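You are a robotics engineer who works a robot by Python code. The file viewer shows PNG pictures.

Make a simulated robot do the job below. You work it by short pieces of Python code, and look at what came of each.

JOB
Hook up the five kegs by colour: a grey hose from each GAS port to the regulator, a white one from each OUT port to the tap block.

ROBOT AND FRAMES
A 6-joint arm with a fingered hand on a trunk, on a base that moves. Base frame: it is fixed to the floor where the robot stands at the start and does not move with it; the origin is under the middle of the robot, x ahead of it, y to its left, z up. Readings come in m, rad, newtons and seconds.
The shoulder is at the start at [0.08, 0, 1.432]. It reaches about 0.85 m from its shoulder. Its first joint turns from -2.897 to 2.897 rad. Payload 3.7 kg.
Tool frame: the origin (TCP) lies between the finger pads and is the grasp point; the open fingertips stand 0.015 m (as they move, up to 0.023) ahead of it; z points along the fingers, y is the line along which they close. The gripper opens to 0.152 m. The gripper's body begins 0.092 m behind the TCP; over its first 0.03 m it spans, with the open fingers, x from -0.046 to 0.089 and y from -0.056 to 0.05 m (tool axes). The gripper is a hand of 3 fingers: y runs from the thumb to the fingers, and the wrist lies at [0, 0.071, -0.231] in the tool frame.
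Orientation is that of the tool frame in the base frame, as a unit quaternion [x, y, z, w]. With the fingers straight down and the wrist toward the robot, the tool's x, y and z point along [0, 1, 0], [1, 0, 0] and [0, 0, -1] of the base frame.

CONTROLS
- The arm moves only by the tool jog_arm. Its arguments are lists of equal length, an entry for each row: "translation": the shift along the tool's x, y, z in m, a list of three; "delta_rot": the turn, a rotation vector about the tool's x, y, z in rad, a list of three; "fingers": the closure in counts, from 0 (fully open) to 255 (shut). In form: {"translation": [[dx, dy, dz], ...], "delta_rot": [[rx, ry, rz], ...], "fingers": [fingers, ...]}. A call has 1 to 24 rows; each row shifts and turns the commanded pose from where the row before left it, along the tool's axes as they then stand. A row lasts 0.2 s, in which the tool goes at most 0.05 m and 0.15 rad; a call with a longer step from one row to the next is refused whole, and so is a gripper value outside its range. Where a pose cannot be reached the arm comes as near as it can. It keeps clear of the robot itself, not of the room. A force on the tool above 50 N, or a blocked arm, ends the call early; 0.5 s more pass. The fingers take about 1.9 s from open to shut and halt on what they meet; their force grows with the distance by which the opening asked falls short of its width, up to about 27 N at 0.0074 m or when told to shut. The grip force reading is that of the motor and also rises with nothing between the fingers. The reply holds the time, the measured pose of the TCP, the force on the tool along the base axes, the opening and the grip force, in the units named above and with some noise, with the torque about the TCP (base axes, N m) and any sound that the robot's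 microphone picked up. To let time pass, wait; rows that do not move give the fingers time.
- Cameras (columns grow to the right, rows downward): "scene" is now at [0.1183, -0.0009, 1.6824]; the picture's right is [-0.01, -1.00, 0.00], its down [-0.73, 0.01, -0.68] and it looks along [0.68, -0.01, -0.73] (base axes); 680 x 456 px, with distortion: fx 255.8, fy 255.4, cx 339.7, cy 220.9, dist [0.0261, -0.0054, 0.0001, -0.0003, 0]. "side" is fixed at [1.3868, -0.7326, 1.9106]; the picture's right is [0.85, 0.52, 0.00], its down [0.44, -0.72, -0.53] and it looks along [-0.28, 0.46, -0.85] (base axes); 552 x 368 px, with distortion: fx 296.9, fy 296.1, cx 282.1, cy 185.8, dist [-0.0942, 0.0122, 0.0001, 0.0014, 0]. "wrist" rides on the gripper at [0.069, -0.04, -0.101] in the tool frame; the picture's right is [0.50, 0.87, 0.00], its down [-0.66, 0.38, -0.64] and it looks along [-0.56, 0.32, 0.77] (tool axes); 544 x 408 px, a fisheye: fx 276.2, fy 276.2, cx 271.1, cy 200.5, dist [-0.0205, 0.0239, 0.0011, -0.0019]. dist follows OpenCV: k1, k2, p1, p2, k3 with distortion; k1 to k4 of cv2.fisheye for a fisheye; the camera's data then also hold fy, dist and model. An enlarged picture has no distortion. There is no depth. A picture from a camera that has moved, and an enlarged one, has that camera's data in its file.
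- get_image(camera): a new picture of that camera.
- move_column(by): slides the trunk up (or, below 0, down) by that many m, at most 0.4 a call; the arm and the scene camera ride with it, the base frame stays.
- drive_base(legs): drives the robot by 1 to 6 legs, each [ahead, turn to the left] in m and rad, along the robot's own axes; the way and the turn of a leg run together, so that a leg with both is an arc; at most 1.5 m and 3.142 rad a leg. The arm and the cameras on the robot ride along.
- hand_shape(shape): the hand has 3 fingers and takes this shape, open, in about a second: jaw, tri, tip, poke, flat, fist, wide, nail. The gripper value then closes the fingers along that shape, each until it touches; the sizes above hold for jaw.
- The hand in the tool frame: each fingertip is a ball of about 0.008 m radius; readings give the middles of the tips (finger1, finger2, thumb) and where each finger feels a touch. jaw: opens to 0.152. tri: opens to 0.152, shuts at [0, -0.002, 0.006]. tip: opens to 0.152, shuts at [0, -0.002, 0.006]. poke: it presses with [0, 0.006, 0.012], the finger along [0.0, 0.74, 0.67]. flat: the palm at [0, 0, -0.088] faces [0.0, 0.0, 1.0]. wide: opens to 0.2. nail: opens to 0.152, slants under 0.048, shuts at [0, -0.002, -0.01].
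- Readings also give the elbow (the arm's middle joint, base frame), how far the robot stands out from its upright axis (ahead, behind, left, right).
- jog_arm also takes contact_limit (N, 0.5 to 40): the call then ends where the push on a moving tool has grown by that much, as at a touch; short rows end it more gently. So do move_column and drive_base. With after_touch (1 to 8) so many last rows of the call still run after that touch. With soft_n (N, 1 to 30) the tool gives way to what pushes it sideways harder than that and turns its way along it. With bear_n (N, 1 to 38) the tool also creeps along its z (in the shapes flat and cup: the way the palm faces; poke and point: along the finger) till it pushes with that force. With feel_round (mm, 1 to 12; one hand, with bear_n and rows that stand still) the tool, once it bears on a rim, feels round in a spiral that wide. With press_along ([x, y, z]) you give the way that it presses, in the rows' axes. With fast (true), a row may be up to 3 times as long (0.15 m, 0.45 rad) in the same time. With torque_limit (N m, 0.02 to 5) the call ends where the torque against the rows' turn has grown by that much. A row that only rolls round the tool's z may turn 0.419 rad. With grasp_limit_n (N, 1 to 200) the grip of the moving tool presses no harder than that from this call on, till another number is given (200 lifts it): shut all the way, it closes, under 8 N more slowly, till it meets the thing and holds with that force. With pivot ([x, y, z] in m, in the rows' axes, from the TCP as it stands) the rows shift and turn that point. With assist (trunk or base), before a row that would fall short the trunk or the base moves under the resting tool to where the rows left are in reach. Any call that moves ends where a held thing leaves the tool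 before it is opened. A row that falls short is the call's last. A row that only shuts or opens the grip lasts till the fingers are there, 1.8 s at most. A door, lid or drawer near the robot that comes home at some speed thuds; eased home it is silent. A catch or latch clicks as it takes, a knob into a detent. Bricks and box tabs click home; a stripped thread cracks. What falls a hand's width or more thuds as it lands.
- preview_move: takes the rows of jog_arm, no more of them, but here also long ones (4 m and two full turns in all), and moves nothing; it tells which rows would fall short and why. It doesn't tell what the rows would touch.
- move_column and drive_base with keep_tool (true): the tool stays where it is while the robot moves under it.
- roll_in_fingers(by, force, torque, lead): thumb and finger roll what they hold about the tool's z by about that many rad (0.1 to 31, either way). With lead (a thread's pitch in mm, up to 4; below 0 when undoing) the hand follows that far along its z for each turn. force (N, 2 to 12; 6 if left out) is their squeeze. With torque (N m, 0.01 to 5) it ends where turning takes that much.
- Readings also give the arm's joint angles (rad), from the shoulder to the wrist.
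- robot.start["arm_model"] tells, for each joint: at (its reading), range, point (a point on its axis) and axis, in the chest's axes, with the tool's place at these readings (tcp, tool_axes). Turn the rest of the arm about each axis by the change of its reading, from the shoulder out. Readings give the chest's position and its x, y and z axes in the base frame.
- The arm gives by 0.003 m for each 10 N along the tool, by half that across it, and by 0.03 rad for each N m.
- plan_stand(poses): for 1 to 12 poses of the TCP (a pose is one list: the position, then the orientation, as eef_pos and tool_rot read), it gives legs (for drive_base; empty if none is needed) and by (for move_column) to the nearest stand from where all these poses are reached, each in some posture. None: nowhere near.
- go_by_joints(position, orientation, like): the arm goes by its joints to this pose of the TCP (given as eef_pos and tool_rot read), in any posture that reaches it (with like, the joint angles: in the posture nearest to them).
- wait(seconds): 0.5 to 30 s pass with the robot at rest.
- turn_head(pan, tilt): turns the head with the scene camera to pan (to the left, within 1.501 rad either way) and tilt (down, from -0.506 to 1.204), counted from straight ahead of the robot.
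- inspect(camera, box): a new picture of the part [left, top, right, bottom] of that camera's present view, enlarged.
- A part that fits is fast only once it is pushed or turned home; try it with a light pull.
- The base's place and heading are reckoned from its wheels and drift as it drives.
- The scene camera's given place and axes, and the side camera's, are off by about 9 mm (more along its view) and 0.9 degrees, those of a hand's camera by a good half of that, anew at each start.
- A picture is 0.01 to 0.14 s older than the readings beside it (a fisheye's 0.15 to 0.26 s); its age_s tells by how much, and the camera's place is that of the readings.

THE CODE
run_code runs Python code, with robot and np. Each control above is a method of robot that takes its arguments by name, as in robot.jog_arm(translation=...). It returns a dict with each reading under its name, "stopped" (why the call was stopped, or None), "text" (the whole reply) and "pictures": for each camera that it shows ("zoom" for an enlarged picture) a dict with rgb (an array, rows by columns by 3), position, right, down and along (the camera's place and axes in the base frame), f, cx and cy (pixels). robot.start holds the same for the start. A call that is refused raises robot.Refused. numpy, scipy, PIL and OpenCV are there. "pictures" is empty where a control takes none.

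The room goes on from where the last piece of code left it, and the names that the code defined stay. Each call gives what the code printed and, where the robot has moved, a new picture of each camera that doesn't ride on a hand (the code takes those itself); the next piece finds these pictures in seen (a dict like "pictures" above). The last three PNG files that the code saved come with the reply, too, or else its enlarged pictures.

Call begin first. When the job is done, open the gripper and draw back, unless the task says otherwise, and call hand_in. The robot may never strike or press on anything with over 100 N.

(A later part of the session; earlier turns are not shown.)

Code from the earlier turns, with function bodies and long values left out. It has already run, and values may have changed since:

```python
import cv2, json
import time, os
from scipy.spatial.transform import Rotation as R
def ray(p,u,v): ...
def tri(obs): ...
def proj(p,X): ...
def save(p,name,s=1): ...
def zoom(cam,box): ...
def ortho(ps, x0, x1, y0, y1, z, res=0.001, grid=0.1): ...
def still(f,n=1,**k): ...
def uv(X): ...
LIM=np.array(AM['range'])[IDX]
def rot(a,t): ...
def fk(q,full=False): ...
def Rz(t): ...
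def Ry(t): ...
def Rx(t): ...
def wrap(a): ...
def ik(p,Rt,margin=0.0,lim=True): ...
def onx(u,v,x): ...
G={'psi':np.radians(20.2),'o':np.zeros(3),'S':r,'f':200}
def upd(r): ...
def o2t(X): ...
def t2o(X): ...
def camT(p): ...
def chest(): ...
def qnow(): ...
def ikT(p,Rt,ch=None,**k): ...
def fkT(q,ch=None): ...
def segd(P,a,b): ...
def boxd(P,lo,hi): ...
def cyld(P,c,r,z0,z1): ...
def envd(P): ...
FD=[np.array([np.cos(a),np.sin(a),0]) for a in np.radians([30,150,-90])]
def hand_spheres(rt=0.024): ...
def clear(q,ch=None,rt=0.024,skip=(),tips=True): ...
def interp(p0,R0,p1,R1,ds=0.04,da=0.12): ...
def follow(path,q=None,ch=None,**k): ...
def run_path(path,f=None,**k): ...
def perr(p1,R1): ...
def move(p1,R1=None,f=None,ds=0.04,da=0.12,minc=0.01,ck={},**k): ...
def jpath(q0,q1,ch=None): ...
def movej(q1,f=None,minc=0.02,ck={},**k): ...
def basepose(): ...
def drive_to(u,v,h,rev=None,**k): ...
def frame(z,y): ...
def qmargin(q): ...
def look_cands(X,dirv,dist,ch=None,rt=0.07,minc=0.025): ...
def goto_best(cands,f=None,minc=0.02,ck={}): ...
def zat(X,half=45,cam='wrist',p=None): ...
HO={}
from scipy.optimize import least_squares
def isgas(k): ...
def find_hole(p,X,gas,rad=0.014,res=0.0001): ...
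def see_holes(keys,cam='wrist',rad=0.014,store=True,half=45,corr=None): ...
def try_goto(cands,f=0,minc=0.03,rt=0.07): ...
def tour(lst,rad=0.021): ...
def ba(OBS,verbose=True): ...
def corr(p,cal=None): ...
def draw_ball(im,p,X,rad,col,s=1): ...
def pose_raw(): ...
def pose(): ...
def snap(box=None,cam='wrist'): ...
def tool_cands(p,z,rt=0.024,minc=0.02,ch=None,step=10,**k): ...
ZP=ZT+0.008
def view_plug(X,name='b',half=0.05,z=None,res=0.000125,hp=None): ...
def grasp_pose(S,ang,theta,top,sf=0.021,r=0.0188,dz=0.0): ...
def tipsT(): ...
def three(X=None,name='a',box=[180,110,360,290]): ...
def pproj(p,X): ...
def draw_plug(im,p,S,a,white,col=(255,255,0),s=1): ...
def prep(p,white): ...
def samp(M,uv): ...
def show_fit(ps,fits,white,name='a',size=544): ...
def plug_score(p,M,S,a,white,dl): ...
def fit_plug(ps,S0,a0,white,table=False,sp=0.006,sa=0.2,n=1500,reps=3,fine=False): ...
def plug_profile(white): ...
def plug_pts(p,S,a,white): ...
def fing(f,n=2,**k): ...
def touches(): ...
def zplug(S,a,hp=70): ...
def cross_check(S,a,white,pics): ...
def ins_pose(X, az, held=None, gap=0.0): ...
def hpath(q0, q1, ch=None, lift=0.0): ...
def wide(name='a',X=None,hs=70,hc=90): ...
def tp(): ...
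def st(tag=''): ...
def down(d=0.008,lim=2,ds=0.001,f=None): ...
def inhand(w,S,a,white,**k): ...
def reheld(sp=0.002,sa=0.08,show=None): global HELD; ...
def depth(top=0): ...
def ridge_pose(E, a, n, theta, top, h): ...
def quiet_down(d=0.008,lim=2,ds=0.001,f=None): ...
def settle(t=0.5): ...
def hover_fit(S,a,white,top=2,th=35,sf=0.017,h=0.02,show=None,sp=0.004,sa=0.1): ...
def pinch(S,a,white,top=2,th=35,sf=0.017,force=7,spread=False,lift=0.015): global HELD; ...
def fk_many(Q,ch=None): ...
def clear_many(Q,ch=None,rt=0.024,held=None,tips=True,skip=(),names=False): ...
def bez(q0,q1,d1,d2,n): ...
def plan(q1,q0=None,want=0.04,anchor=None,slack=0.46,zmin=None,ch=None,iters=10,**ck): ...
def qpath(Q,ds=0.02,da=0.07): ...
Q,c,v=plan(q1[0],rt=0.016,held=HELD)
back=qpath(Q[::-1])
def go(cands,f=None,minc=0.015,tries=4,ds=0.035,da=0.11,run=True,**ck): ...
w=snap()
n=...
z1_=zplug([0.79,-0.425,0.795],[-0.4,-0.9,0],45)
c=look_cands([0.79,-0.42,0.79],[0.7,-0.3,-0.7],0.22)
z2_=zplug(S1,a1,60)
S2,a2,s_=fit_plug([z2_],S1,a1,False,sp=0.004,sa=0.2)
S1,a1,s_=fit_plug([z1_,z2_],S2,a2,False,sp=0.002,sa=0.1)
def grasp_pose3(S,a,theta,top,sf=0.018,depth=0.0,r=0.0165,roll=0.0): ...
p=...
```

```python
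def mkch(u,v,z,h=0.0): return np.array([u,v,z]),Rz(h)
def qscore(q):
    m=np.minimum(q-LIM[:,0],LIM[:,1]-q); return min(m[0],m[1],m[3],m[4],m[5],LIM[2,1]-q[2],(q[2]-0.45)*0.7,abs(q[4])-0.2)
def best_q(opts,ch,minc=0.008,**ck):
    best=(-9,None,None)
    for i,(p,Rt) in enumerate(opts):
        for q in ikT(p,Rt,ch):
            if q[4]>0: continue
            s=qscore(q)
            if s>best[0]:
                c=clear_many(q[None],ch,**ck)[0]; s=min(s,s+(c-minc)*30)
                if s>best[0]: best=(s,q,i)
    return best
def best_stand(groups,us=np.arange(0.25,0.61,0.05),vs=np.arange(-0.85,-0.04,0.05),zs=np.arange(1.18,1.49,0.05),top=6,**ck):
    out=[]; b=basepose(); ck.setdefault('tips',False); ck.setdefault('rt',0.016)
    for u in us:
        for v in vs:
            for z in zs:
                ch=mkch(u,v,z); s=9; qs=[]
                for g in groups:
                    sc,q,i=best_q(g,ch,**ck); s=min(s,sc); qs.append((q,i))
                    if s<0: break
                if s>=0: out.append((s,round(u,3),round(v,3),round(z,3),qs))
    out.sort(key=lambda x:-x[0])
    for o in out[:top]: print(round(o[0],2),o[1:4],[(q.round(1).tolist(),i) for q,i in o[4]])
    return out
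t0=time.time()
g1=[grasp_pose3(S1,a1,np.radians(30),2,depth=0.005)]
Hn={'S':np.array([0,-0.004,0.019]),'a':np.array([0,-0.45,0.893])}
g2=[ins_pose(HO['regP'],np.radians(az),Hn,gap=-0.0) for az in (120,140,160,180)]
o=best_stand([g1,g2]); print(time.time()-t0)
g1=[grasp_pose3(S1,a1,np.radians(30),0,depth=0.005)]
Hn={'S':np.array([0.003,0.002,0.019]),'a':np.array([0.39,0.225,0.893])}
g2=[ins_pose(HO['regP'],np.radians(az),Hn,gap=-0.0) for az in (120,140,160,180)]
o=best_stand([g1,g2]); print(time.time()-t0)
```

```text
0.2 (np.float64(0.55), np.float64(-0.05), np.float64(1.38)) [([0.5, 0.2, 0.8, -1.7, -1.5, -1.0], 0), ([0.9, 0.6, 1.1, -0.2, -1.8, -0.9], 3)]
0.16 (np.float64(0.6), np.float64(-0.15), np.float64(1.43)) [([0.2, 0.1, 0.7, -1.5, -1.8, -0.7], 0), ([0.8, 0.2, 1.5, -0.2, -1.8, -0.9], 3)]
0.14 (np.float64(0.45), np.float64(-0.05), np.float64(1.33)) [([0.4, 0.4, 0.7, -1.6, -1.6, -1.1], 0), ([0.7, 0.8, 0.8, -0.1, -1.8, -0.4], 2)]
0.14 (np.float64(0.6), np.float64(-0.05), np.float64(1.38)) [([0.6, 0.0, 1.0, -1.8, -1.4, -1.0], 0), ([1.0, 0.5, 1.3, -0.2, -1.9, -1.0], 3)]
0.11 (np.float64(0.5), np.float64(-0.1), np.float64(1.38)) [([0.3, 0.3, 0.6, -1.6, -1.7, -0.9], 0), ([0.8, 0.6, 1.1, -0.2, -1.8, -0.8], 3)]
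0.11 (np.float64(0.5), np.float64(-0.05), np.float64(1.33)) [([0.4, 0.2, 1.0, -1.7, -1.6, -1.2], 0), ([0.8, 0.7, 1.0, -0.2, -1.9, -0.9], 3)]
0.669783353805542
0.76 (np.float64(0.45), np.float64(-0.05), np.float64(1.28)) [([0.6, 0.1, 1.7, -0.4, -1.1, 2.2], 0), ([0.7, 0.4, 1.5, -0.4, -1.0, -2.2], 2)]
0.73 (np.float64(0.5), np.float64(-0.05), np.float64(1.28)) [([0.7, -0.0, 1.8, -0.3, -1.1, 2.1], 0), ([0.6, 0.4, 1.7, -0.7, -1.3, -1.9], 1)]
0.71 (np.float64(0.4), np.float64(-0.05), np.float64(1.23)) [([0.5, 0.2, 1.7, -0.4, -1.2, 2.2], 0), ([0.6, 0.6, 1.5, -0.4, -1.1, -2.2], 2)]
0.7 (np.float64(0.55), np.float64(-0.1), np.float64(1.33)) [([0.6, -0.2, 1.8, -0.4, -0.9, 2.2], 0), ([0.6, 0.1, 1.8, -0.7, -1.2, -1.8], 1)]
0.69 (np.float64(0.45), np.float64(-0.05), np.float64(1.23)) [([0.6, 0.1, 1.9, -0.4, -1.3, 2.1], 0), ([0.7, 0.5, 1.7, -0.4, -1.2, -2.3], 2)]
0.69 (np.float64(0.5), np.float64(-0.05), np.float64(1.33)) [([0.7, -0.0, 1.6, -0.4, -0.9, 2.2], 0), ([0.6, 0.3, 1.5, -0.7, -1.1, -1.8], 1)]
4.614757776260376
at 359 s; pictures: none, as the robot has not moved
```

```python
def column(z,keep=False):
    for _ in range(2):
        d=z-chest()[0][2]
        if abs(d)<0.004: break
        d=min(d,G['S']['trunk travel left (down, up)'][1]) if 'trunk travel left (down, up)' in G['S'] else d
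        r=upd(robot.move_column(by=float(np.clip(d,-0.4,0.4)),keep_tool=keep))
        if r['stopped']: print('STOPPED',r['stopped']); break
QP=np.array([0.0,0.0,1.9,0.0,-1.9,0.0]); print(fk(QP)[0])
def park(z=1.47,q1=0.0,**ck):
    ck.setdefault('rt',0.024 if G['f']>190 else 0.08)
    zc=chest()[0][2]
    column(z)
    q=QP.copy(); q[0]=q1; q[5]=0; go([q],**ck)
def stand(u,v,h=0.0):
    b=basepose()
    if abs(v-b[1])>0.012:
        ul=min(0.46,max(u,0.3))
        if b[0]>0.475: upd(robot.drive_base(legs=[[float(0.46-b[0]),0]])); b=basepose()
        drive_to(min(u,0.46),v,h)
    b=basepose()
    if abs(u-b[0])>0.008:
        r=upd(robot.drive_base(legs=[[float(u-b[0]),0]]))
        if r['stopped']: print('STOPPED',r['stopped'])
    print('base',basepose().round(3))
print(clear_many(QP[None],mkch(0.46,-0.12,1.47,1.57),names=True),clear_many(QP[None],mkch(0.5,-0.5,1.47,0),names=True))
r=fing(200); r=move(pose()[0]+[0,0,0.05]); park(); print(pose()[0],G['S']['stands out'])
```

```text
[ 4.68047011e-01 -4.19657138e-06 -5.11749068e-01]
(0.0159, 'left', 'f1tip', 0) (0.0143, 'kegB', 'tk1', 0)
Traceback (most recent call last):
  File "code51", line 27, in <module>
    r=fing(200); r=move(pose()[0]+[0,0,0.05]); park(); print(pose()[0],G['S']['stands out'])
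                   ~~~~^^^^^^^^^^^^^^^^^^^^^^
  File "code9", line 90, in move
    if qs is None or wv[0]<minc: raise Exception('path bad %s'%(wv,))
                                 ^^^^^^^^^^^^^^^^^^^^^^^^^^^^^^^^^^^^
Exception: path bad ('limit', 1, array([ 0.46, -0.12,  2.16,  0.9 , -2.05,  0.24]))
at 362 s; pictures: scene, side
```

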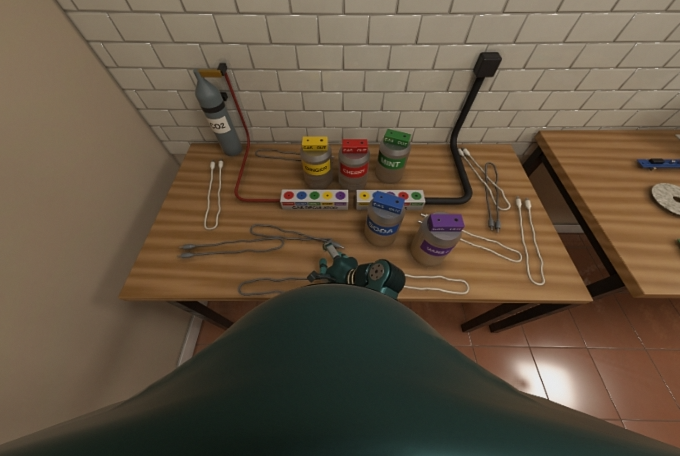

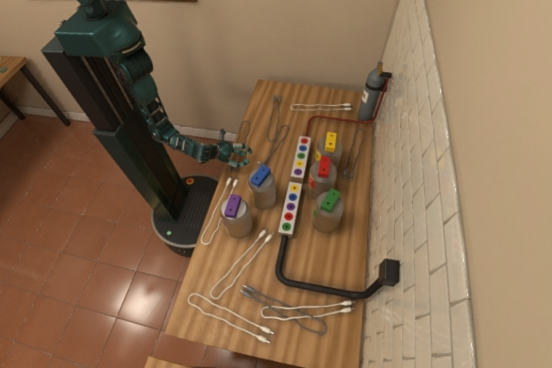

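```python
QP=np.array([0.0,0.3,2.4,0.0,-1.9,0.0]); print(fk(QP)[0])
def stand(u,v,h=0.0):
    def drv(legs):
        r=upd(robot.drive_base(legs=[[float(a),float(b)] for a,b in legs]))
        if r['stopped']: raise Exception('drive '+r['stopped'])
    b=basepose()
    if abs(v-b[1])>0.015:
        if b[0]>0.47: drv([[0.455-b[0],0]]); b=basepose()
        drv([[0,wrap(-np.pi/2-b[2])]]); b=basepose()
        drv([[b[1]-v,0]]); b=basepose()
    if abs(wrap(h-b[2]))>0.03: drv([[0,wrap(h-b[2])]]); b=basepose()
    if abs(u-b[0])>0.01: drv([[u-b[0],0]])
    print('base',basepose().round(3))
park(); print(pose()[0],G['S']['stands out'])
stand(0.52,-0.10)
r=upd(robot.turn_head(pan=-0.5,tilt=1.1))
c=look_cands(HO['regG'],[0.2,-0.2,-1],0.30); r=go(c,f=0,rt=0.08); settle()
OBS2=[]; o=see_holes([k for k in HO if k[:3] in('reg','tap') or k[0] in 'YB'],rad=0.021,store=False); print({k:((v-HO[k])[:2]*1000).round(1).tolist() for k,v in o.items()})
```

```text
[ 5.82607282e-01 -3.94434889e-05 -1.81154450e-01]
[ 0.8867169  -0.41472835  1.28707529] [0.601, 0.268, 0.304, 0.304]
base [ 0.522 -0.093  0.004]
{'regR': [9.0, 2.3], 'regB': [8.9, 2.4], 'regY': [8.5, 2.5], 'tapY': [8.0, 2.8], 'tapB': [7.6, 2.9], 'tapP': [7.8, 3.1], 'Yg': [8.3, 2.6], 'Yo': [8.1, 2.8]}
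at 386 s; pictures: scene, side, 699_zoom.png, 700_zoom.png, 701_zoom.png
```

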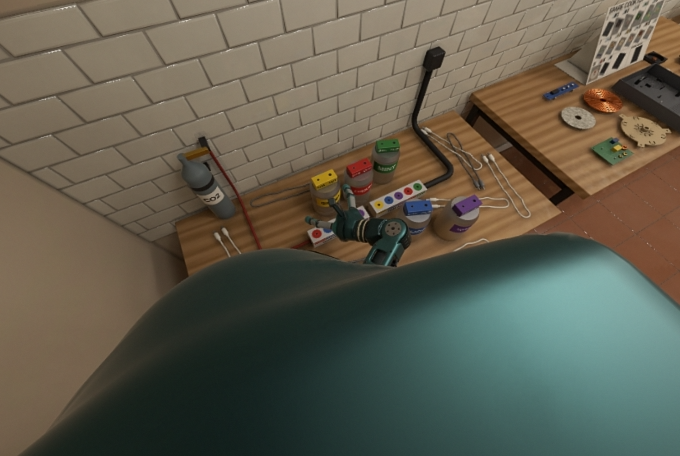

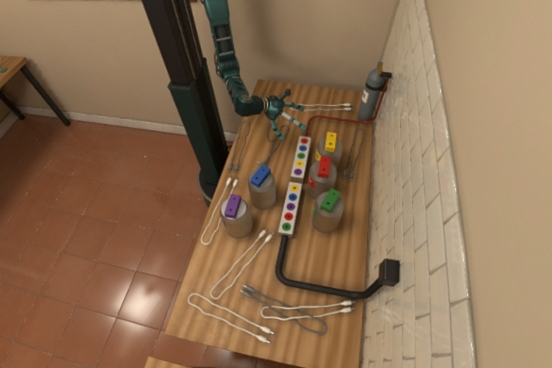

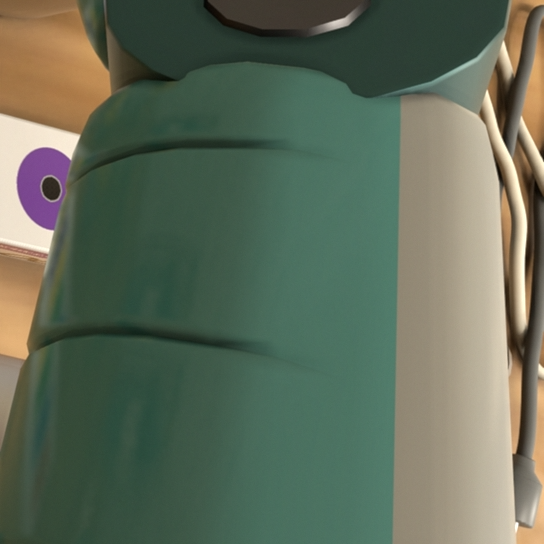

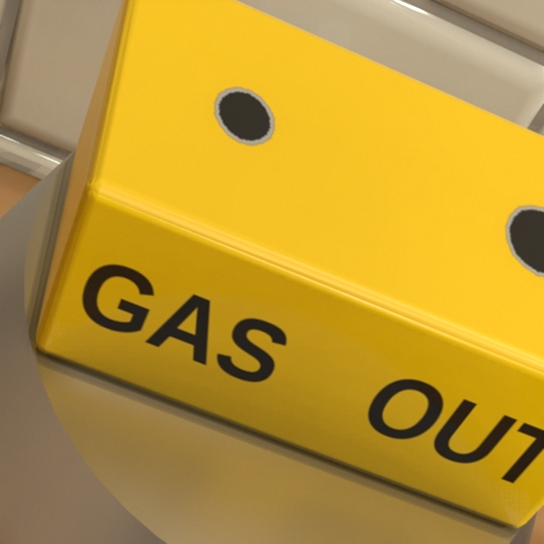

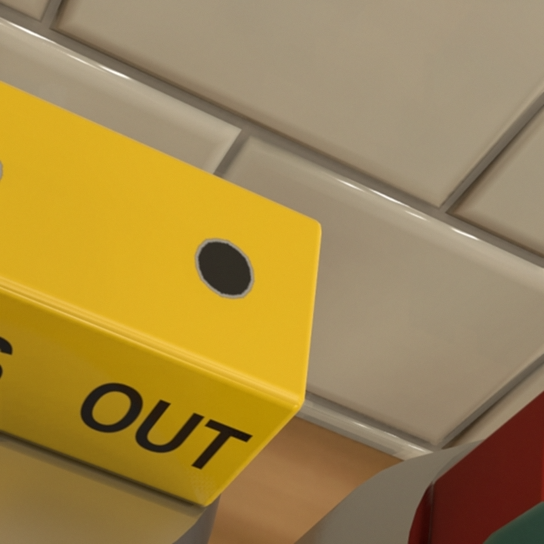

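```python
def register(o,yaw=True):
    ks=list(o); A=np.array([HO[k][:2] for k in ks]); B=np.array([o[k][:2] for k in ks]); a0,b0=A.mean(0),B.mean(0); th=0
    if yaw and len(ks)>2 and np.ptp(A,axis=0).max()>0.12:
        H=(A-a0).T@(B-b0); th=np.arctan2(H[0,1]-H[1,0],H[0,0]+H[1,1])
    M=Rz(th); t=np.array([*b0,0])-M@np.array([*a0,0])   # seen = M map + t
    G['o']=G['o']+Rz(G['psi'])@t; G['psi']+=th
    e=np.abs((A@M[:2,:2].T+t[:2])-B).max(); print('registered',len(ks),'shift',((b0-a0)*1000).round(1),'yaw',round(float(np.degrees(th)),2),'res',round(e*1000,1))
register(o)
column(1.36)
TH=30; G['top']=2
p,Rt=grasp_pose3(S1,a1,np.radians(TH),2,depth=0.004); print([(q.round(2),clear(q,tips=False)) for q in ikT(p,Rt)])
r=fing(200); r=go(ikT(p+[0,0,0.04],Rt)); r=move(p+[0,0,0.022],Rt,minc=-1); settle()
w=zplug(S1,a1,90); S1,a1,s_=fit_plug([w],S1,a1,False,sp=0.002,sa=0.08); print(S1.round(4),a1.round(3),s_); show_fit([w],[(S1,a1)],False)
```

```text
registered 8 shift [8.3 2.7] yaw -0.17 res 0.5
[(array([ 0.32,  0.17,  0.91, -1.6 , -1.68, -1.08]), (0.0098, 'table', 'f1m'))]
[ 0.787  -0.4235  0.7946] [-0.405 -0.912 -0.059] 0.616
at 400 s; pictures: scene, side, a.png
```

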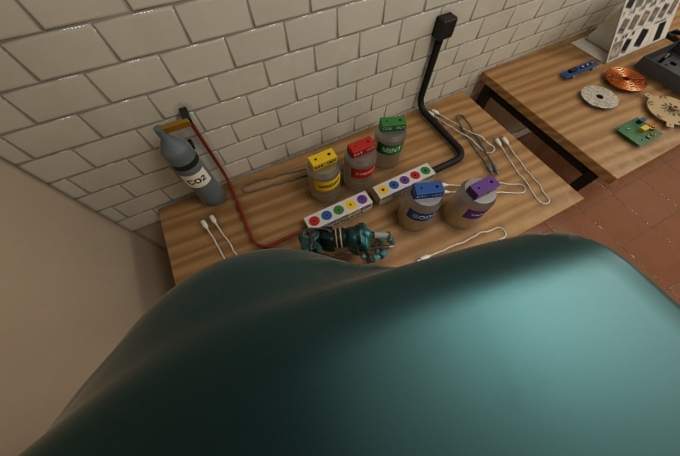

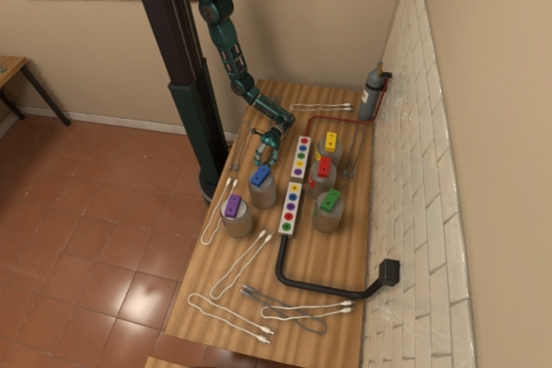

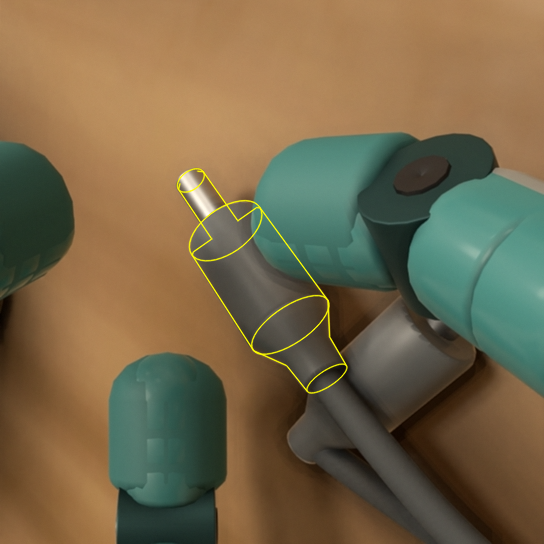

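```python
p,Rt=grasp_pose3(S1,a1,np.radians(33),2,sf=0.017,depth=0.0)
r=fing(205); r=move(p+[0,0,0.012],Rt,minc=-1); r=quiet_down(0.02,2,0.002); st('205')
r=fing(214); r=quiet_down(0.008,2); st('214'); settle()
w=zplug(S1,a1,90); S1,a1,s_=fit_plug([w],S1,a1,False,sp=0.002,sa=0.08); print(S1.round(4),a1.round(3),s_); show_fit([w],[(S1,a1)],False)
pp,RR=pose(); HELD={'S':RR.T@(S1-pp),'a':RR.T@a1,'white':False}; print(depth(2))
```

```text
205 z 0.8027 tipz [0.7893 0.789  0.8177] r [0.0237 0.0236 0.0228] tz [0.0063 0.0075 0.0057] [True, False, False] chord None 0.0286 0.1 [0.6, 0.3, 1.1]
214 z 0.8004 tipz [0.7888 0.7894 0.8117] r [0.0197 0.0194 0.0188] tz [0.0062 0.0053 0.0064] [True, True, False] chord 57.0 0.0233 0.1 [0.6, -0.5, 2.4]
[ 0.7933 -0.4106  0.806 ] [-0.297 -0.907 -0.298] 0.304
(np.float64(16.8), np.float64(-2.3))
at 407 s; pictures: scene, side, a.png
```

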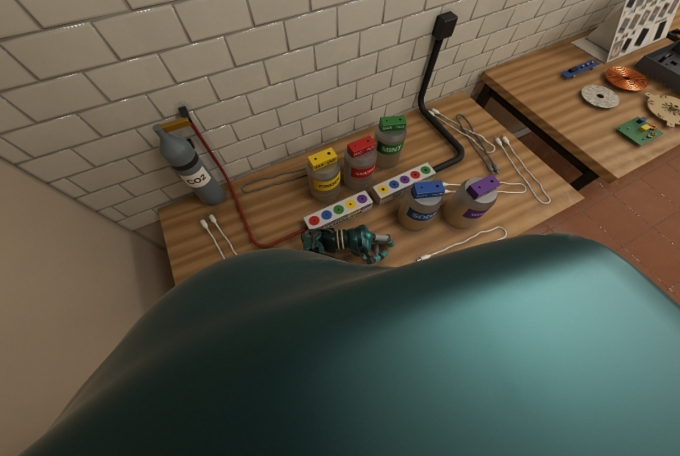

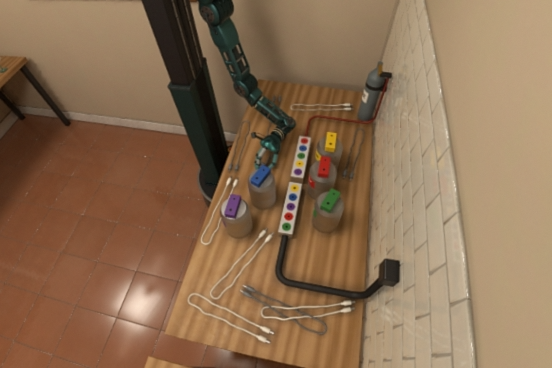

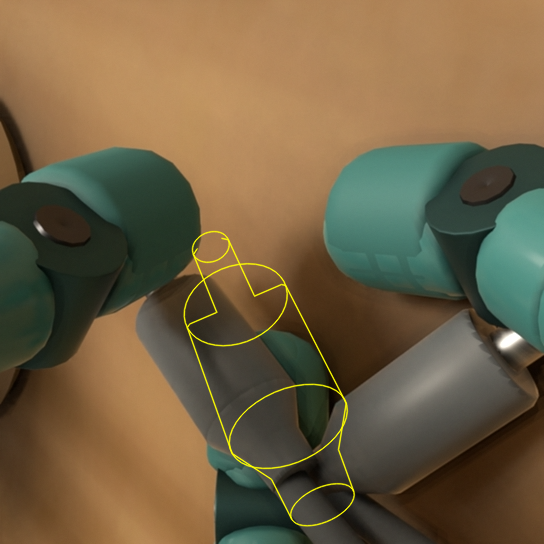

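```python
def pick3(p,uv_sh,uv_neck,dist):
    o,d=ray(p,*uv_sh); S=o+d*dist; o,d2=ray(p,*uv_neck); 
    # neck 36 mm behind, nearer to the camera
    b=(S-o)@d2; t=b-np.sqrt(max(0.036**2-(np.linalg.norm(S-o)**2-b*b),0)); N=o+d2*t; return S,(S-N)/np.linalg.norm(S-N)
best=[]
for dist in (0.115,0.125,0.135):
    Sg,ag=pick3(w,(180,310),(300,470),dist); best.append(fit_plug([w],Sg,ag,False,sp=0.003,sa=0.1,reps=2))
S1,a1,s_=max(best,key=lambda x:x[2]); print(S1.round(4),a1.round(3),s_); show_fit([w],[(S1,a1)],False)
pp,RR=pose(); HELD={'S':RR.T@(S1-pp),'a':RR.T@a1,'white':False}; print(HELD,depth(2)); three(name='b')
```

```text
[ 0.8047 -0.4239  0.8005] [-0.07  -0.962 -0.266] 0.547
{'S': array([-0.01508841, -0.00557501,  0.00740727]), 'a': array([-0.3218422 , -0.32364151,  0.88976051]), 'white': False} (np.float64(12.2), np.float64(11.5))
at 408 s; pictures: a.png, b.png
```

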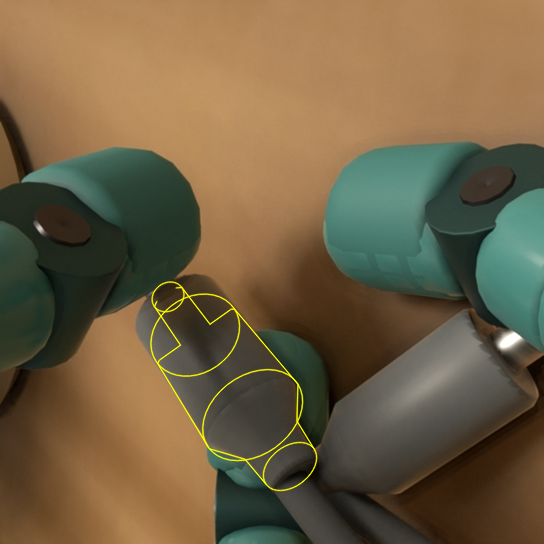

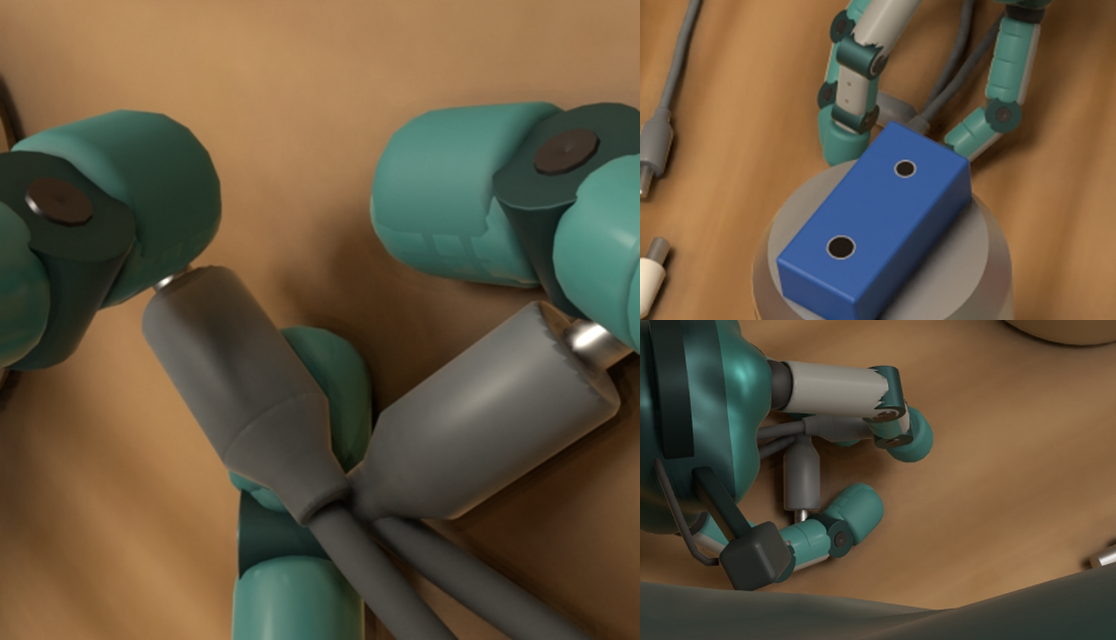

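```python
r=move(pose()[0]+[0,0,0.01],ds=0.004,minc=-1); r=fing(150); r=move(pose()[0]+[0,0,0.02],ds=0.005,minc=-1); r=fing(60); r=move(pose()[0]+[0,0,0.06],minc=-1)
def survey(X,dist=0.30,dv=(0,0,-1),box=None,name='a',res=0.0005):
    X=np.array([X[0],X[1],ZP]); c=look_cands(X,dv,dist); fing(0); go(c,rt=0.08); settle(); w=snap(); G['sv']=w
    box=box or (X[0]-0.17,X[0]+0.17,X[1]-0.26,X[1]+0.26)
    save(ortho([w],*box,ZP,res,0.05),name); return w
w=survey([0.80,-0.33])
```

```text
at 417 s; pictures: scene, side, a.png
```

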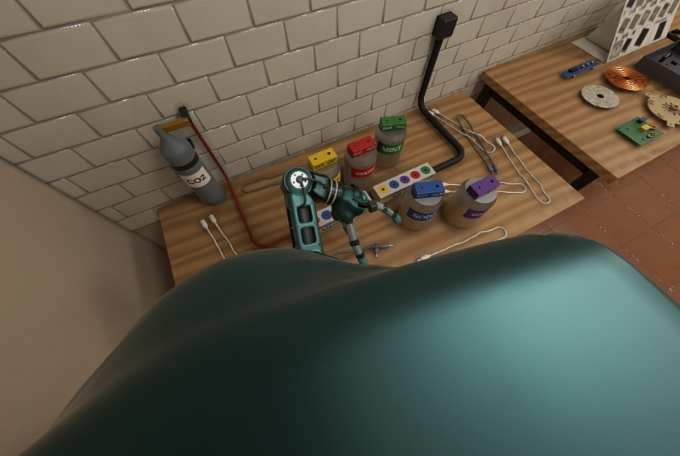

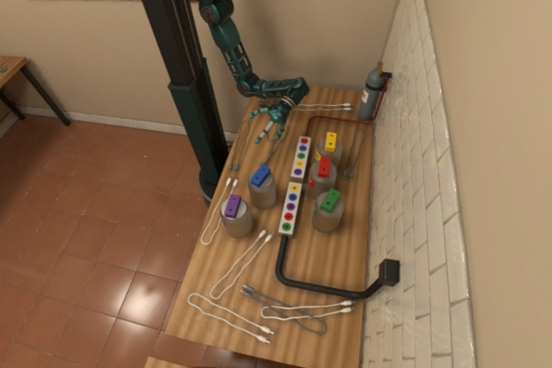

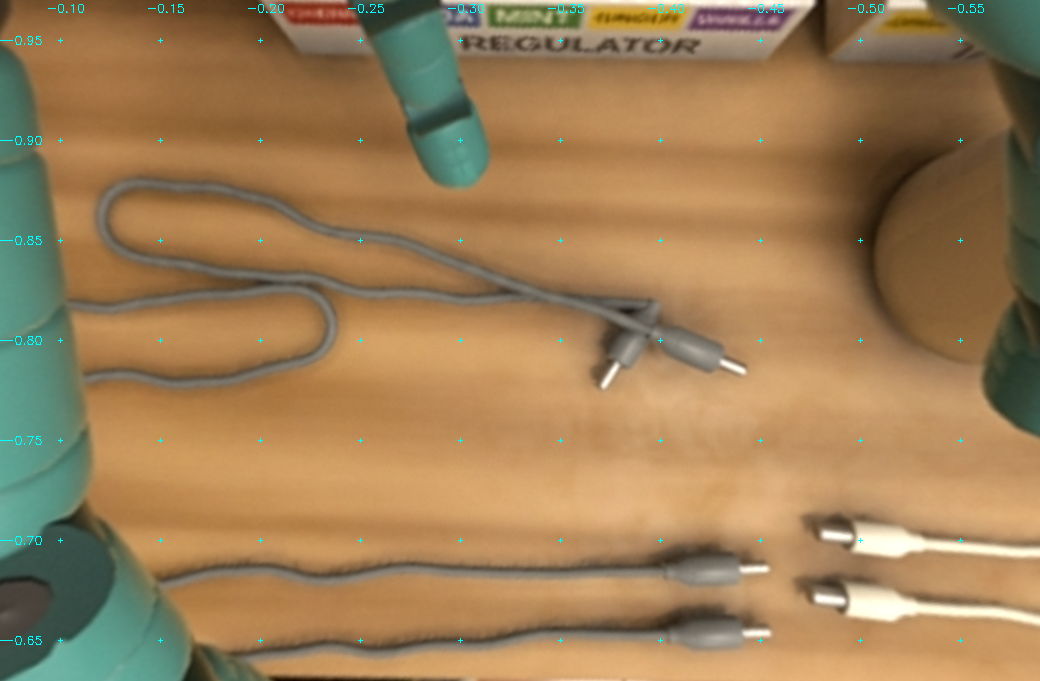

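```python
z1_=zplug([0.79,-0.425,0.795],[-0.4,-0.9,0],45)
S1,a1,s_=fit_plug([z1_],[0.790,-0.428,0.793],[-0.4,-0.9,-0.06],False,sp=0.004,sa=0.1); print(S1.round(4),a1.round(3),s_)
p,Rt=grasp_pose3(S1,a1,np.radians(42),2,sf=0.016,depth=0.0); print([(q.round(2),clear(q,tips=False)) for q in ikT(p,Rt)])
r=fing(205); r=go(ikT(p+[0,0,0.04],Rt)); r=move(p+[0,0,0.02],Rt,minc=-1); settle()
w=zplug(S1,a1,90); S1,a1,s_=fit_plug([w],S1,a1,False,sp=0.002,sa=0.08); print(S1.round(4),a1.round(3),s_); show_fit([w],[(S1,a1)],False,size=400)
p,Rt=grasp_pose3(S1,a1,np.radians(42),2,sf=0.016,depth=0.0)
r=move(p+[0,0,0.004],Rt,minc=-1); st('205'); r=fing(214); r=move(p-[0,0,0.002],Rt,minc=-1,ds=0.002); settle(); st('214')
w=zplug(S1,a1,90); S1,a1,s_=fit_plug([w],S1,a1,False,sp=0.002,sa=0.08); print(S1.round(4),a1.round(3),s_); show_fit([w],[(S1,a1)],False,'b')
pp,RR=pose(); HELD={'S':RR.T@(S1-pp),'a':RR.T@a1,'white':False}; print(HELD,depth(2))
```

```text
[ 0.791  -0.4255  0.7932] [-0.387 -0.921 -0.045] 0.633
[(array([ 0.39,  0.1 ,  1.18, -1.49, -1.56, -1.28]), (0.0196, 'table', 'f1m'))]
[ 0.7912 -0.4246  0.7943] [-0.391 -0.918 -0.065] 0.596
205 z 0.8099 tipz [0.7976 0.7983 0.8222] r [0.0228 0.0228 0.0229] tz [0.0063 0.0061 0.0054] [False, False, False] chord None 0.0288 0.0 [0.3, -0.2, 0.1]
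214 z 0.8023 tipz [0.7907 0.7907 0.8125] r [0.0205 0.021  0.021 ] tz [0.0064 0.0062 0.0064] [False, False, False] chord None 0.0239 0.0 [1.1, -0.1, -0.5]
[ 0.7903 -0.4239  0.7951] [-0.385 -0.92  -0.076] 0.717
{'S': array([ 0.00162132, -0.0039809 ,  0.01405534]), 'a': array([-0.00362607, -0.65656934,  0.75425695]), 'white': False} (np.float64(5.5), np.float64(15.1))
at 427 s; pictures: scene, side, a.png, b.png
```

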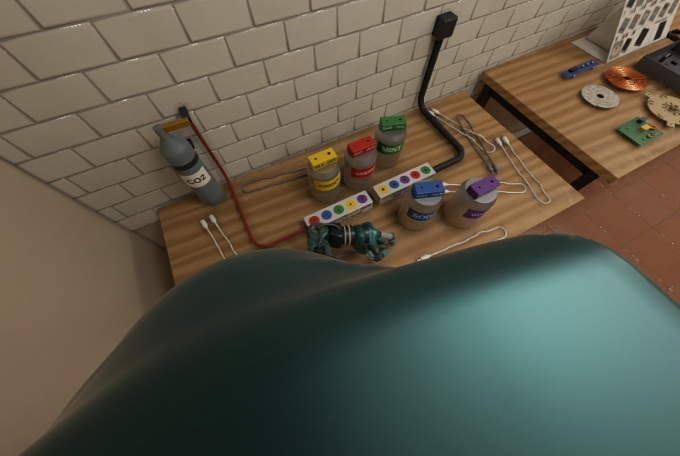

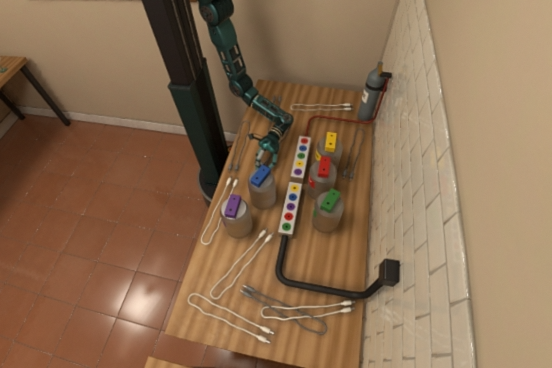

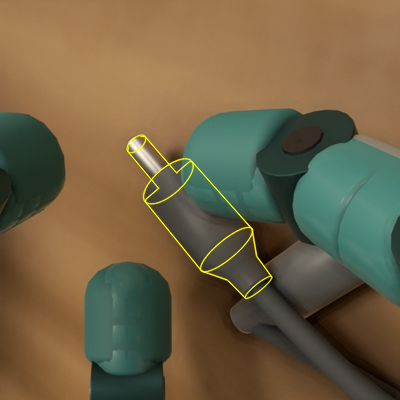

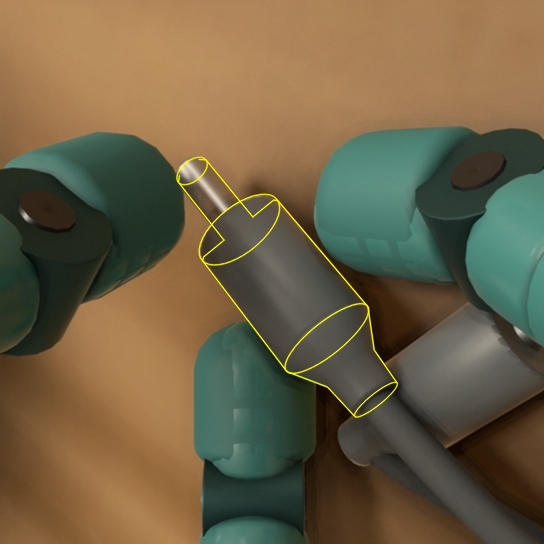

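```python
r=move(pose()[0]-a1*0.004+[0,0,-0.0005],minc=-1,ds=0.002)
r=fing(255,4,grasp_limit_n=12); st('12'); pp,RR=pose(); HELD={'S':RR.T@(S1-pp),'a':RR.T@a1,'white':False}; reheld(show='a'); print(depth(2),tp())
r=move(pose()[0]+[0,0,0.02],ds=0.004,minc=-1); settle(); st('lift'); reheld(); print(depth(2),tp())
r=fing(255,4,grasp_limit_n=200); settle(1); st('27'); reheld(show='b'); print(depth(2),tp()); three(name='c')
```

```text
12 z 0.8025 tipz [0.7934 0.7925 0.8066] r [0.0131 0.0161 0.0113] tz [0.0052 0.006  0.0052] [True, True, True] chord 15.7 0.0127 12.4 [-0.4, 0.0, -0.7]
inhand [-7.5  7.5 26.9] [-0.052 -0.303  0.952] th 17.9 0.353
(np.float64(-6.2), np.float64(20.7)) [[0.007, 0.0051, 0.0038], [-0.0086, 0.0061, 0.0046], [-0.002, -0.0061, 0.0071]]
lift z 0.8213 tipz [0.8129 0.8113 0.8254] r [0.0136 0.0161 0.0113] tz [0.0046 0.006  0.0052] [True, True, True] chord 14.8 0.0135 11.2 [-0.3, -0.3, -1.0]
inhand [-17.2  11.8  24.1] [-0.446 -0.041  0.894] th 26.6 0.428
(np.float64(-5.2), np.float64(23.8)) [[0.0055, 0.0054, 0.0042], [-0.0093, 0.006, 0.0052], [-0.0018, -0.0064, 0.007]]
27 z 0.8213 tipz [0.8137 0.8119 0.8255] r [0.0125 0.015  0.0097] tz [0.0045 0.0053 0.0036] [True, True, True] chord 15.3 0.0132 27.1 [0.5, 0.0, -0.1]
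inhand [-13.4   9.9  17.1] [-0.445  0.042  0.895] th 26.6 0.421
(np.float64(-2.1), np.float64(16.6)) [[0.0065, 0.0049, 0.0043], [-0.0088, 0.0057, 0.0038], [-0.0015, -0.0046, 0.006]]
at 437 s; pictures: scene, side, a.png, b.png, c.png
```

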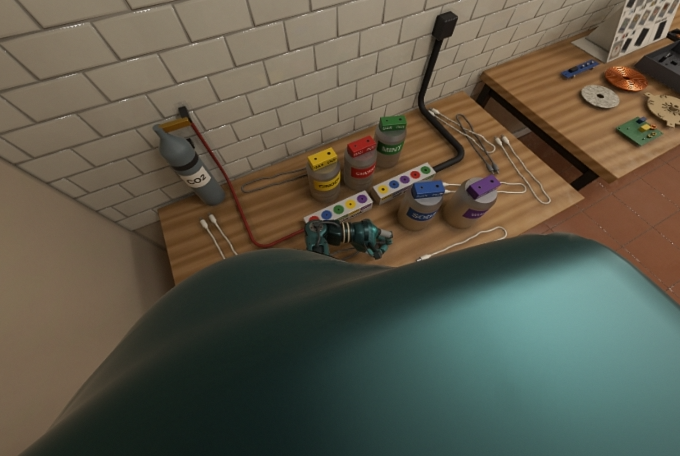

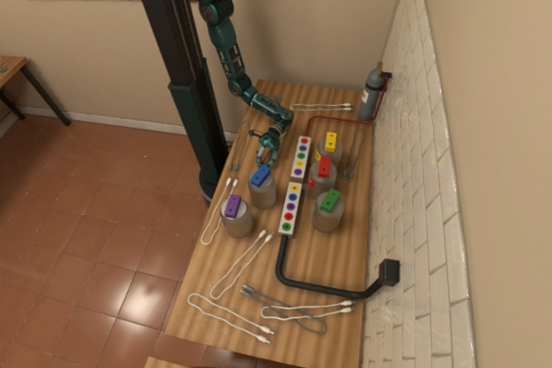

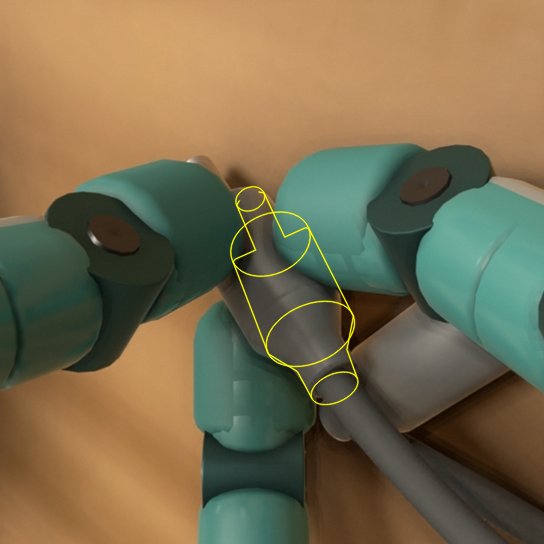

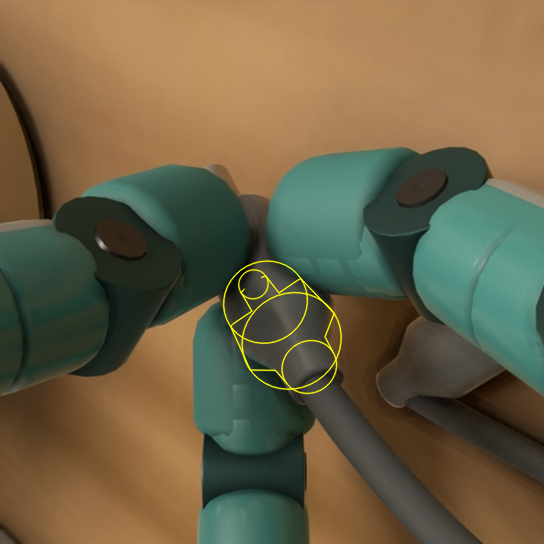

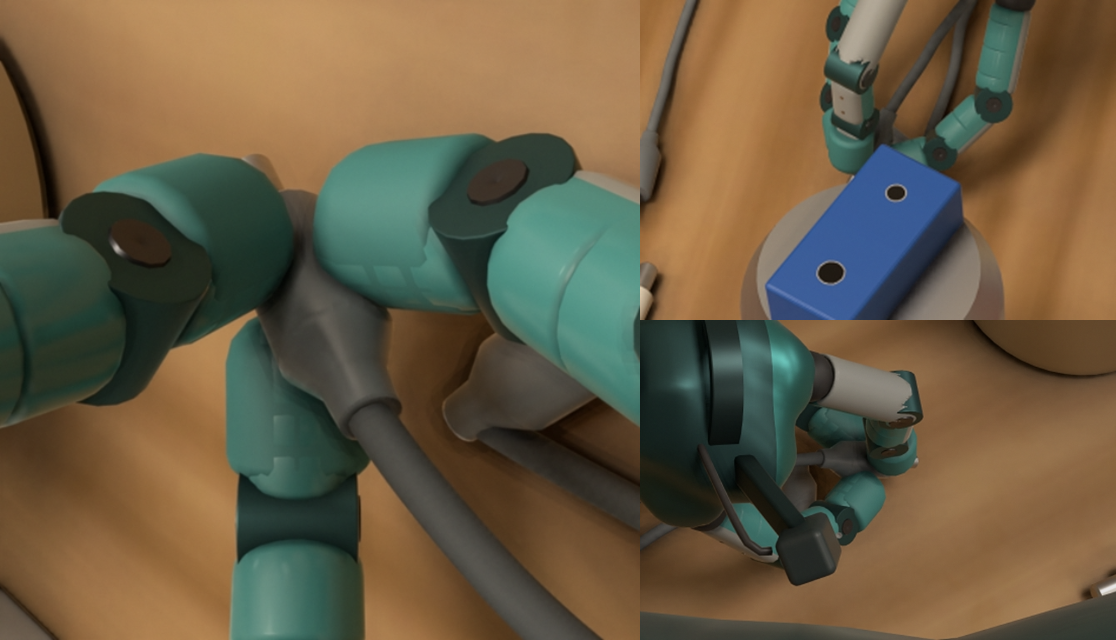

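```python
sp0=robot.start['pictures']['side']; M0=Rz(-np.radians(20.2))
SIDE={'position':M0@sp0['position'],'R':R.from_matrix(M0@np.stack([sp0['right'],sp0['down'],sp0['along']],1)).as_matrix()}
_snap0=snap
def snap(box=None,cam='wrist'):
    p=_snap0(box,cam)
    if cam=='side': p['position']=SIDE['position'].copy(); p['right'],p['down'],p['along']=SIDE['R'].T.copy()
    return p
w=snap(cam='side'); so=[]
for k in HO:
    z=zat(HO[k],46,'side',w); f=find_hole(z,HO[k],isgas(k),0.022,0.0002)
    if f is not None: d=f[0]-z['position']; so.append((k,SIDE['R'].T@d/np.linalg.norm(d))); print(k,((f[0]-HO[k])*1000).round(1)[:2],end='; ')
def res(x,full=False):
    Rc=R.from_rotvec(x[3:]).as_matrix()@SIDE['R']; c=SIDE['position']+x[:3]; out=[]
    for k,d in so:
        d=Rc@d; e=HO[k]-c; out.append(e-d*(e@d))
    return np.array(out) if full else np.concatenate([np.ravel(out),x[:3]*0.03,x[3:]*0.02])
s=least_squares(res,np.zeros(6),loss='soft_l1',f_scale=0.0005); print(); print(s.x.round(4)); print({k:(e*1000).round(1).tolist() for (k,_),e in zip(so,res(s.x,True))})
SIDE['position']=SIDE['position']+s.x[:3]; SIDE['R']=R.from_rotvec(s.x[3:]).as_matrix()@SIDE['R']; print(SIDE['position'])
save(snap(cam='side'),'a')
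```

```text
regR [-2.5 15.5]; regY [-1.1 14.7]; tapY [-0.1 14.1]; tapB [ 0.  13.7]; tapR [ 0.4 13.2]; tapG [ 1.6 13. ]; Yg [-1.6 17.4]; Yo [-1.3 17.1]; Rg [-0.5 15.9]; Ro [-0.2 15.7]; Bg [-0.6 11.9]; Bo [-0.8 11.6]; Gg [ 1.1 15.5]; Go [ 2.  14.3]; Pg [ 0.3 10.4]; Po [ 0.9 10.2]; 
[-0.0026 -0.0084 -0.0038 -0.0027  0.0038 -0.0096]
{'regR': [-0.1, 0.3, 0.2], 'regY': [-0.2, 0.1, 0.1], 'tapY': [0.0, -0.1, -0.1], 'tapB': [0.4, -0.0, -0.0], 'tapR': [0.9, -0.1, -0.1], 'tapG': [0.1, -0.2, -0.1], 'Yg': [-0.1, -0.1, -0.1], 'Yo': [0.0, -0.1, -0.1], 'Rg': [-0.0, -0.0, -0.0], 'Ro': [0.0, -0.1, -0.1], 'Bg': [-0.2, 0.3, 0.2], 'Bo': [0.2, 0.2, 0.1], 'Gg': [0.0, -0.2, -0.1], 'Go': [-0.6, 0.3, 0.1], 'Pg': [-0.0, 0.1, 0.1], 'Po': [-0.1, -0.0, 0.0]}
[ 1.04591628 -1.17476063  1.90676028]
at 437 s; pictures: a.png
```

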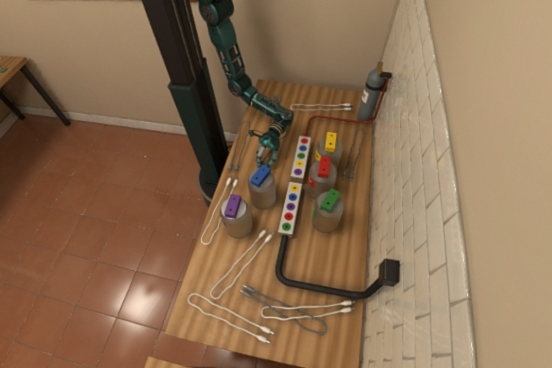

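```python
def plug_score(p,M,S,a,white,dl):
    P,N,kind=plug_pts(p,S,a,white)
    A=samp(M,pproj(p,P-N*dl)); B=samp(M,pproj(p,P+N*dl))
    fine=np.clip((0.0015-dl)/0.001,0,1)
    ed=np.tanh(np.abs(A[...,2]-B[...,2])/0.22+np.abs(A[...,3]-B[...,3])/0.12)
    wr=0.7-0.5*fine
    sc=np.where(kind==0,wr*(A[...,0]-B[...,0])+(1-wr)*ed+0.1*A[...,0]*(1-fine),np.where(kind==1,0.75*ed+0.15*(A[...,0]-B[...,0]),0.6*ed*fine))
    sc=sc*(1-0.35*B[...,1])+0.35*B[...,1]*0.3
    return (sc*(1-A[...,1])+0.33*A[...,1]).mean(1)
def intool(p):
    q=dict(p); t,Rt=p['tool']; q['position']=Rt.T@(p['position']-t)
    for k in ('right','down','along'): q[k]=Rt.T@p[k]
    return q
def fit_held(pics,H0,tch=None,sp=0.002,sa=0.12,reps=3,n=1200):
    white=H0['white']; ps=[intool(p) for p in pics]; Ms=[prep(p,white) for p in ps]; S0=H0['S']; a0=H0['a']/np.linalg.norm(H0['a'])
    F=frame(a0,[1.,0,0]); rg=np.random.default_rng(0); T=np.array([t for t in (tch or []) if t is not None and np.linalg.norm(t)<0.017]).reshape(-1,3)
    ext=[i for i,p in enumerate(ps) if p['cam']!='wrist']; D=5+2*len(ext)
    def unpack(x):
        a=a0+x[:,3:4]*F[:,0]+x[:,4:5]*F[:,1]; a/=np.linalg.norm(a,axis=1)[:,None]; C=S0-0.014*a0+x[:,:3]; return C+0.014*a,a
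    def off(x,i):
        if i not in ext: return 0
        j=5+2*ext.index(i); return x[:,j:j+1]*ps[i]['right']+x[:,j+1:j+2]*ps[i]['down']
    sig=np.array([sp]*3+[sa]*2+[0.0008]*(D-5)); best=None
    for rep in range(reps):
        mu=np.zeros(D); cov=np.diag(sig**2); sched=[0.002,0.0015,0.001,0.0008,0.0006,0.0005,0.0004,0.0004,0.0003,0.0003,0.00025,0.00025,0.00025]
        if best is not None and rep==reps-1: mu=best[0]; cov=np.diag((sig*0.4)**2); sched=sched[3:]
        for it,dl in enumerate(sched):
            x=rg.multivariate_normal(mu,cov,n*(3 if it==0 else 1)); x[0]=mu; S,a=unpack(x)
            sc=sum(plug_score(p,M,S+off(x,i),a,white,max(dl,1.1*np.linalg.norm(S0-p['position'])/p['f'])) for i,(p,M) in enumerate(zip(ps,Ms)))
            for t in T:
                d=t-S; d=np.linalg.norm(d-a*(d*a).sum(1)[:,None],axis=1); sc-=0.012*np.minimum(((d-0.0076)/0.001)**2,12)
            sc-=0.006*((x[:,5:]/0.001)**2).sum(1)+0.003*((x[:,:5]/sig[:5])**2).sum(1)
            i=np.argsort(-sc)[:40]; mu=x[i[0]]; cov=np.cov(x[i].T)*1.7+np.diag((sig*0.015)**2)
        if best is None or sc[i[0]]>best[1]: best=(mu,sc[i[0]])
    x=best[0][None]; S,a=unpack(x); H={'S':S[0],'a':a[0],'white':white}
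    G['hfit']=(ps,[((S+off(x,i))[0],a[0]) for i in range(len(ps))],white)
    print('held',(S[0]*1000).round(1),a[0].round(3),'th',round(float(np.degrees(np.arccos(a[0,2]))),1),'score',round(float(best[1]/len(ps)),3),'off',(x[0,5:]*1000).round(1))
    return H
def held_pics():
    p,Rt=pose(); X=p+Rt@(HELD['S']-0.008*HELD['a']); return [snap([185,105,345,265]),zat(X,23,'side')]
def crop_fit(name='a',size=500):
    ps,fits,white=G['hfit']; ims=[]
    for p,(S,a) in zip(ps,fits):
        q=dict(p)
        if p['cam']!='wrist':
            u,v=pproj(p,S-0.008*a); h=0.045*p['f']/np.linalg.norm(S-p['position']); s=size/(2*h); M=np.array([[s,0,size/2-s*u],[0,s,size/2-s*v]])
            q['rgb']=cv2.warpAffine(p['rgb'],M,(size,size),flags=cv2.INTER_CUBIC); q['f']=p['f']*s; q['cx']=p['cx']*s+M[0,2]; q['cy']=p['cy']*s+M[1,2]; q.pop('fy',None)
        s=size/q['rgb'].shape[0]; im=cv2.resize(q['rgb'],None,fx=s,fy=s,interpolation=cv2.INTER_CUBIC); draw_plug(im,q,S,a,white,s=s); ims.append(im[:size])
    save(np.hstack(ims),name)
HELD={'S':np.array([0,-0.004,0.018]),'a':np.array([0,-0.5,0.866]),'white':False}
HELD=fit_held(held_pics()[:1],HELD,tp()); crop_fit('a'); print(depth(2))
for az in range(90,200,15):
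    pp,RR=ins_pose(HO['regP'],np.radians(az),gap=0.03); p2,_=ins_pose(HO['regP'],np.radians(az),gap=-0.015)
    print(az,[(q.round(2).tolist(),clear(q,rt=0.015,tips=False)) for q in ikT(p2,RR)],len(ikT(pp,RR)))
```

```text
held [-2.2 -1.9 18.6] [-0.04  -0.365  0.93 ] th 21.6 score 0.493 off []
(np.float64(3.3), np.float64(16.0))
90 [([0.69, 0.58, 1.1, 0.3, -1.82, 1.04], (-0.0282, 'kegY', 'cam'))] 1
105 [([0.7, 0.57, 1.12, 0.26, -1.91, 0.77], (-0.0085, 'kegY', 'cam'))] 0
120 [([0.71, 0.56, 1.14, 0.19, -1.97, 0.49], (0.0188, 'kegY', 'cam'))] 0
135 [] 0
150 [] 0
165 [([0.75, 0.58, 1.1, -0.09, -2.0, -0.41], (0.0325, 'blocks', 'tm'))] 0
180 [([0.76, 0.6, 1.06, -0.18, -1.94, -0.7], (0.0353, 'blocks', 'tm'))] 0
195 [([0.76, 0.63, 1.02, -0.24, -1.87, -0.97], (0.0292, 'kegR', 'f2k1'))] 0
at 437 s; pictures: a.png
```

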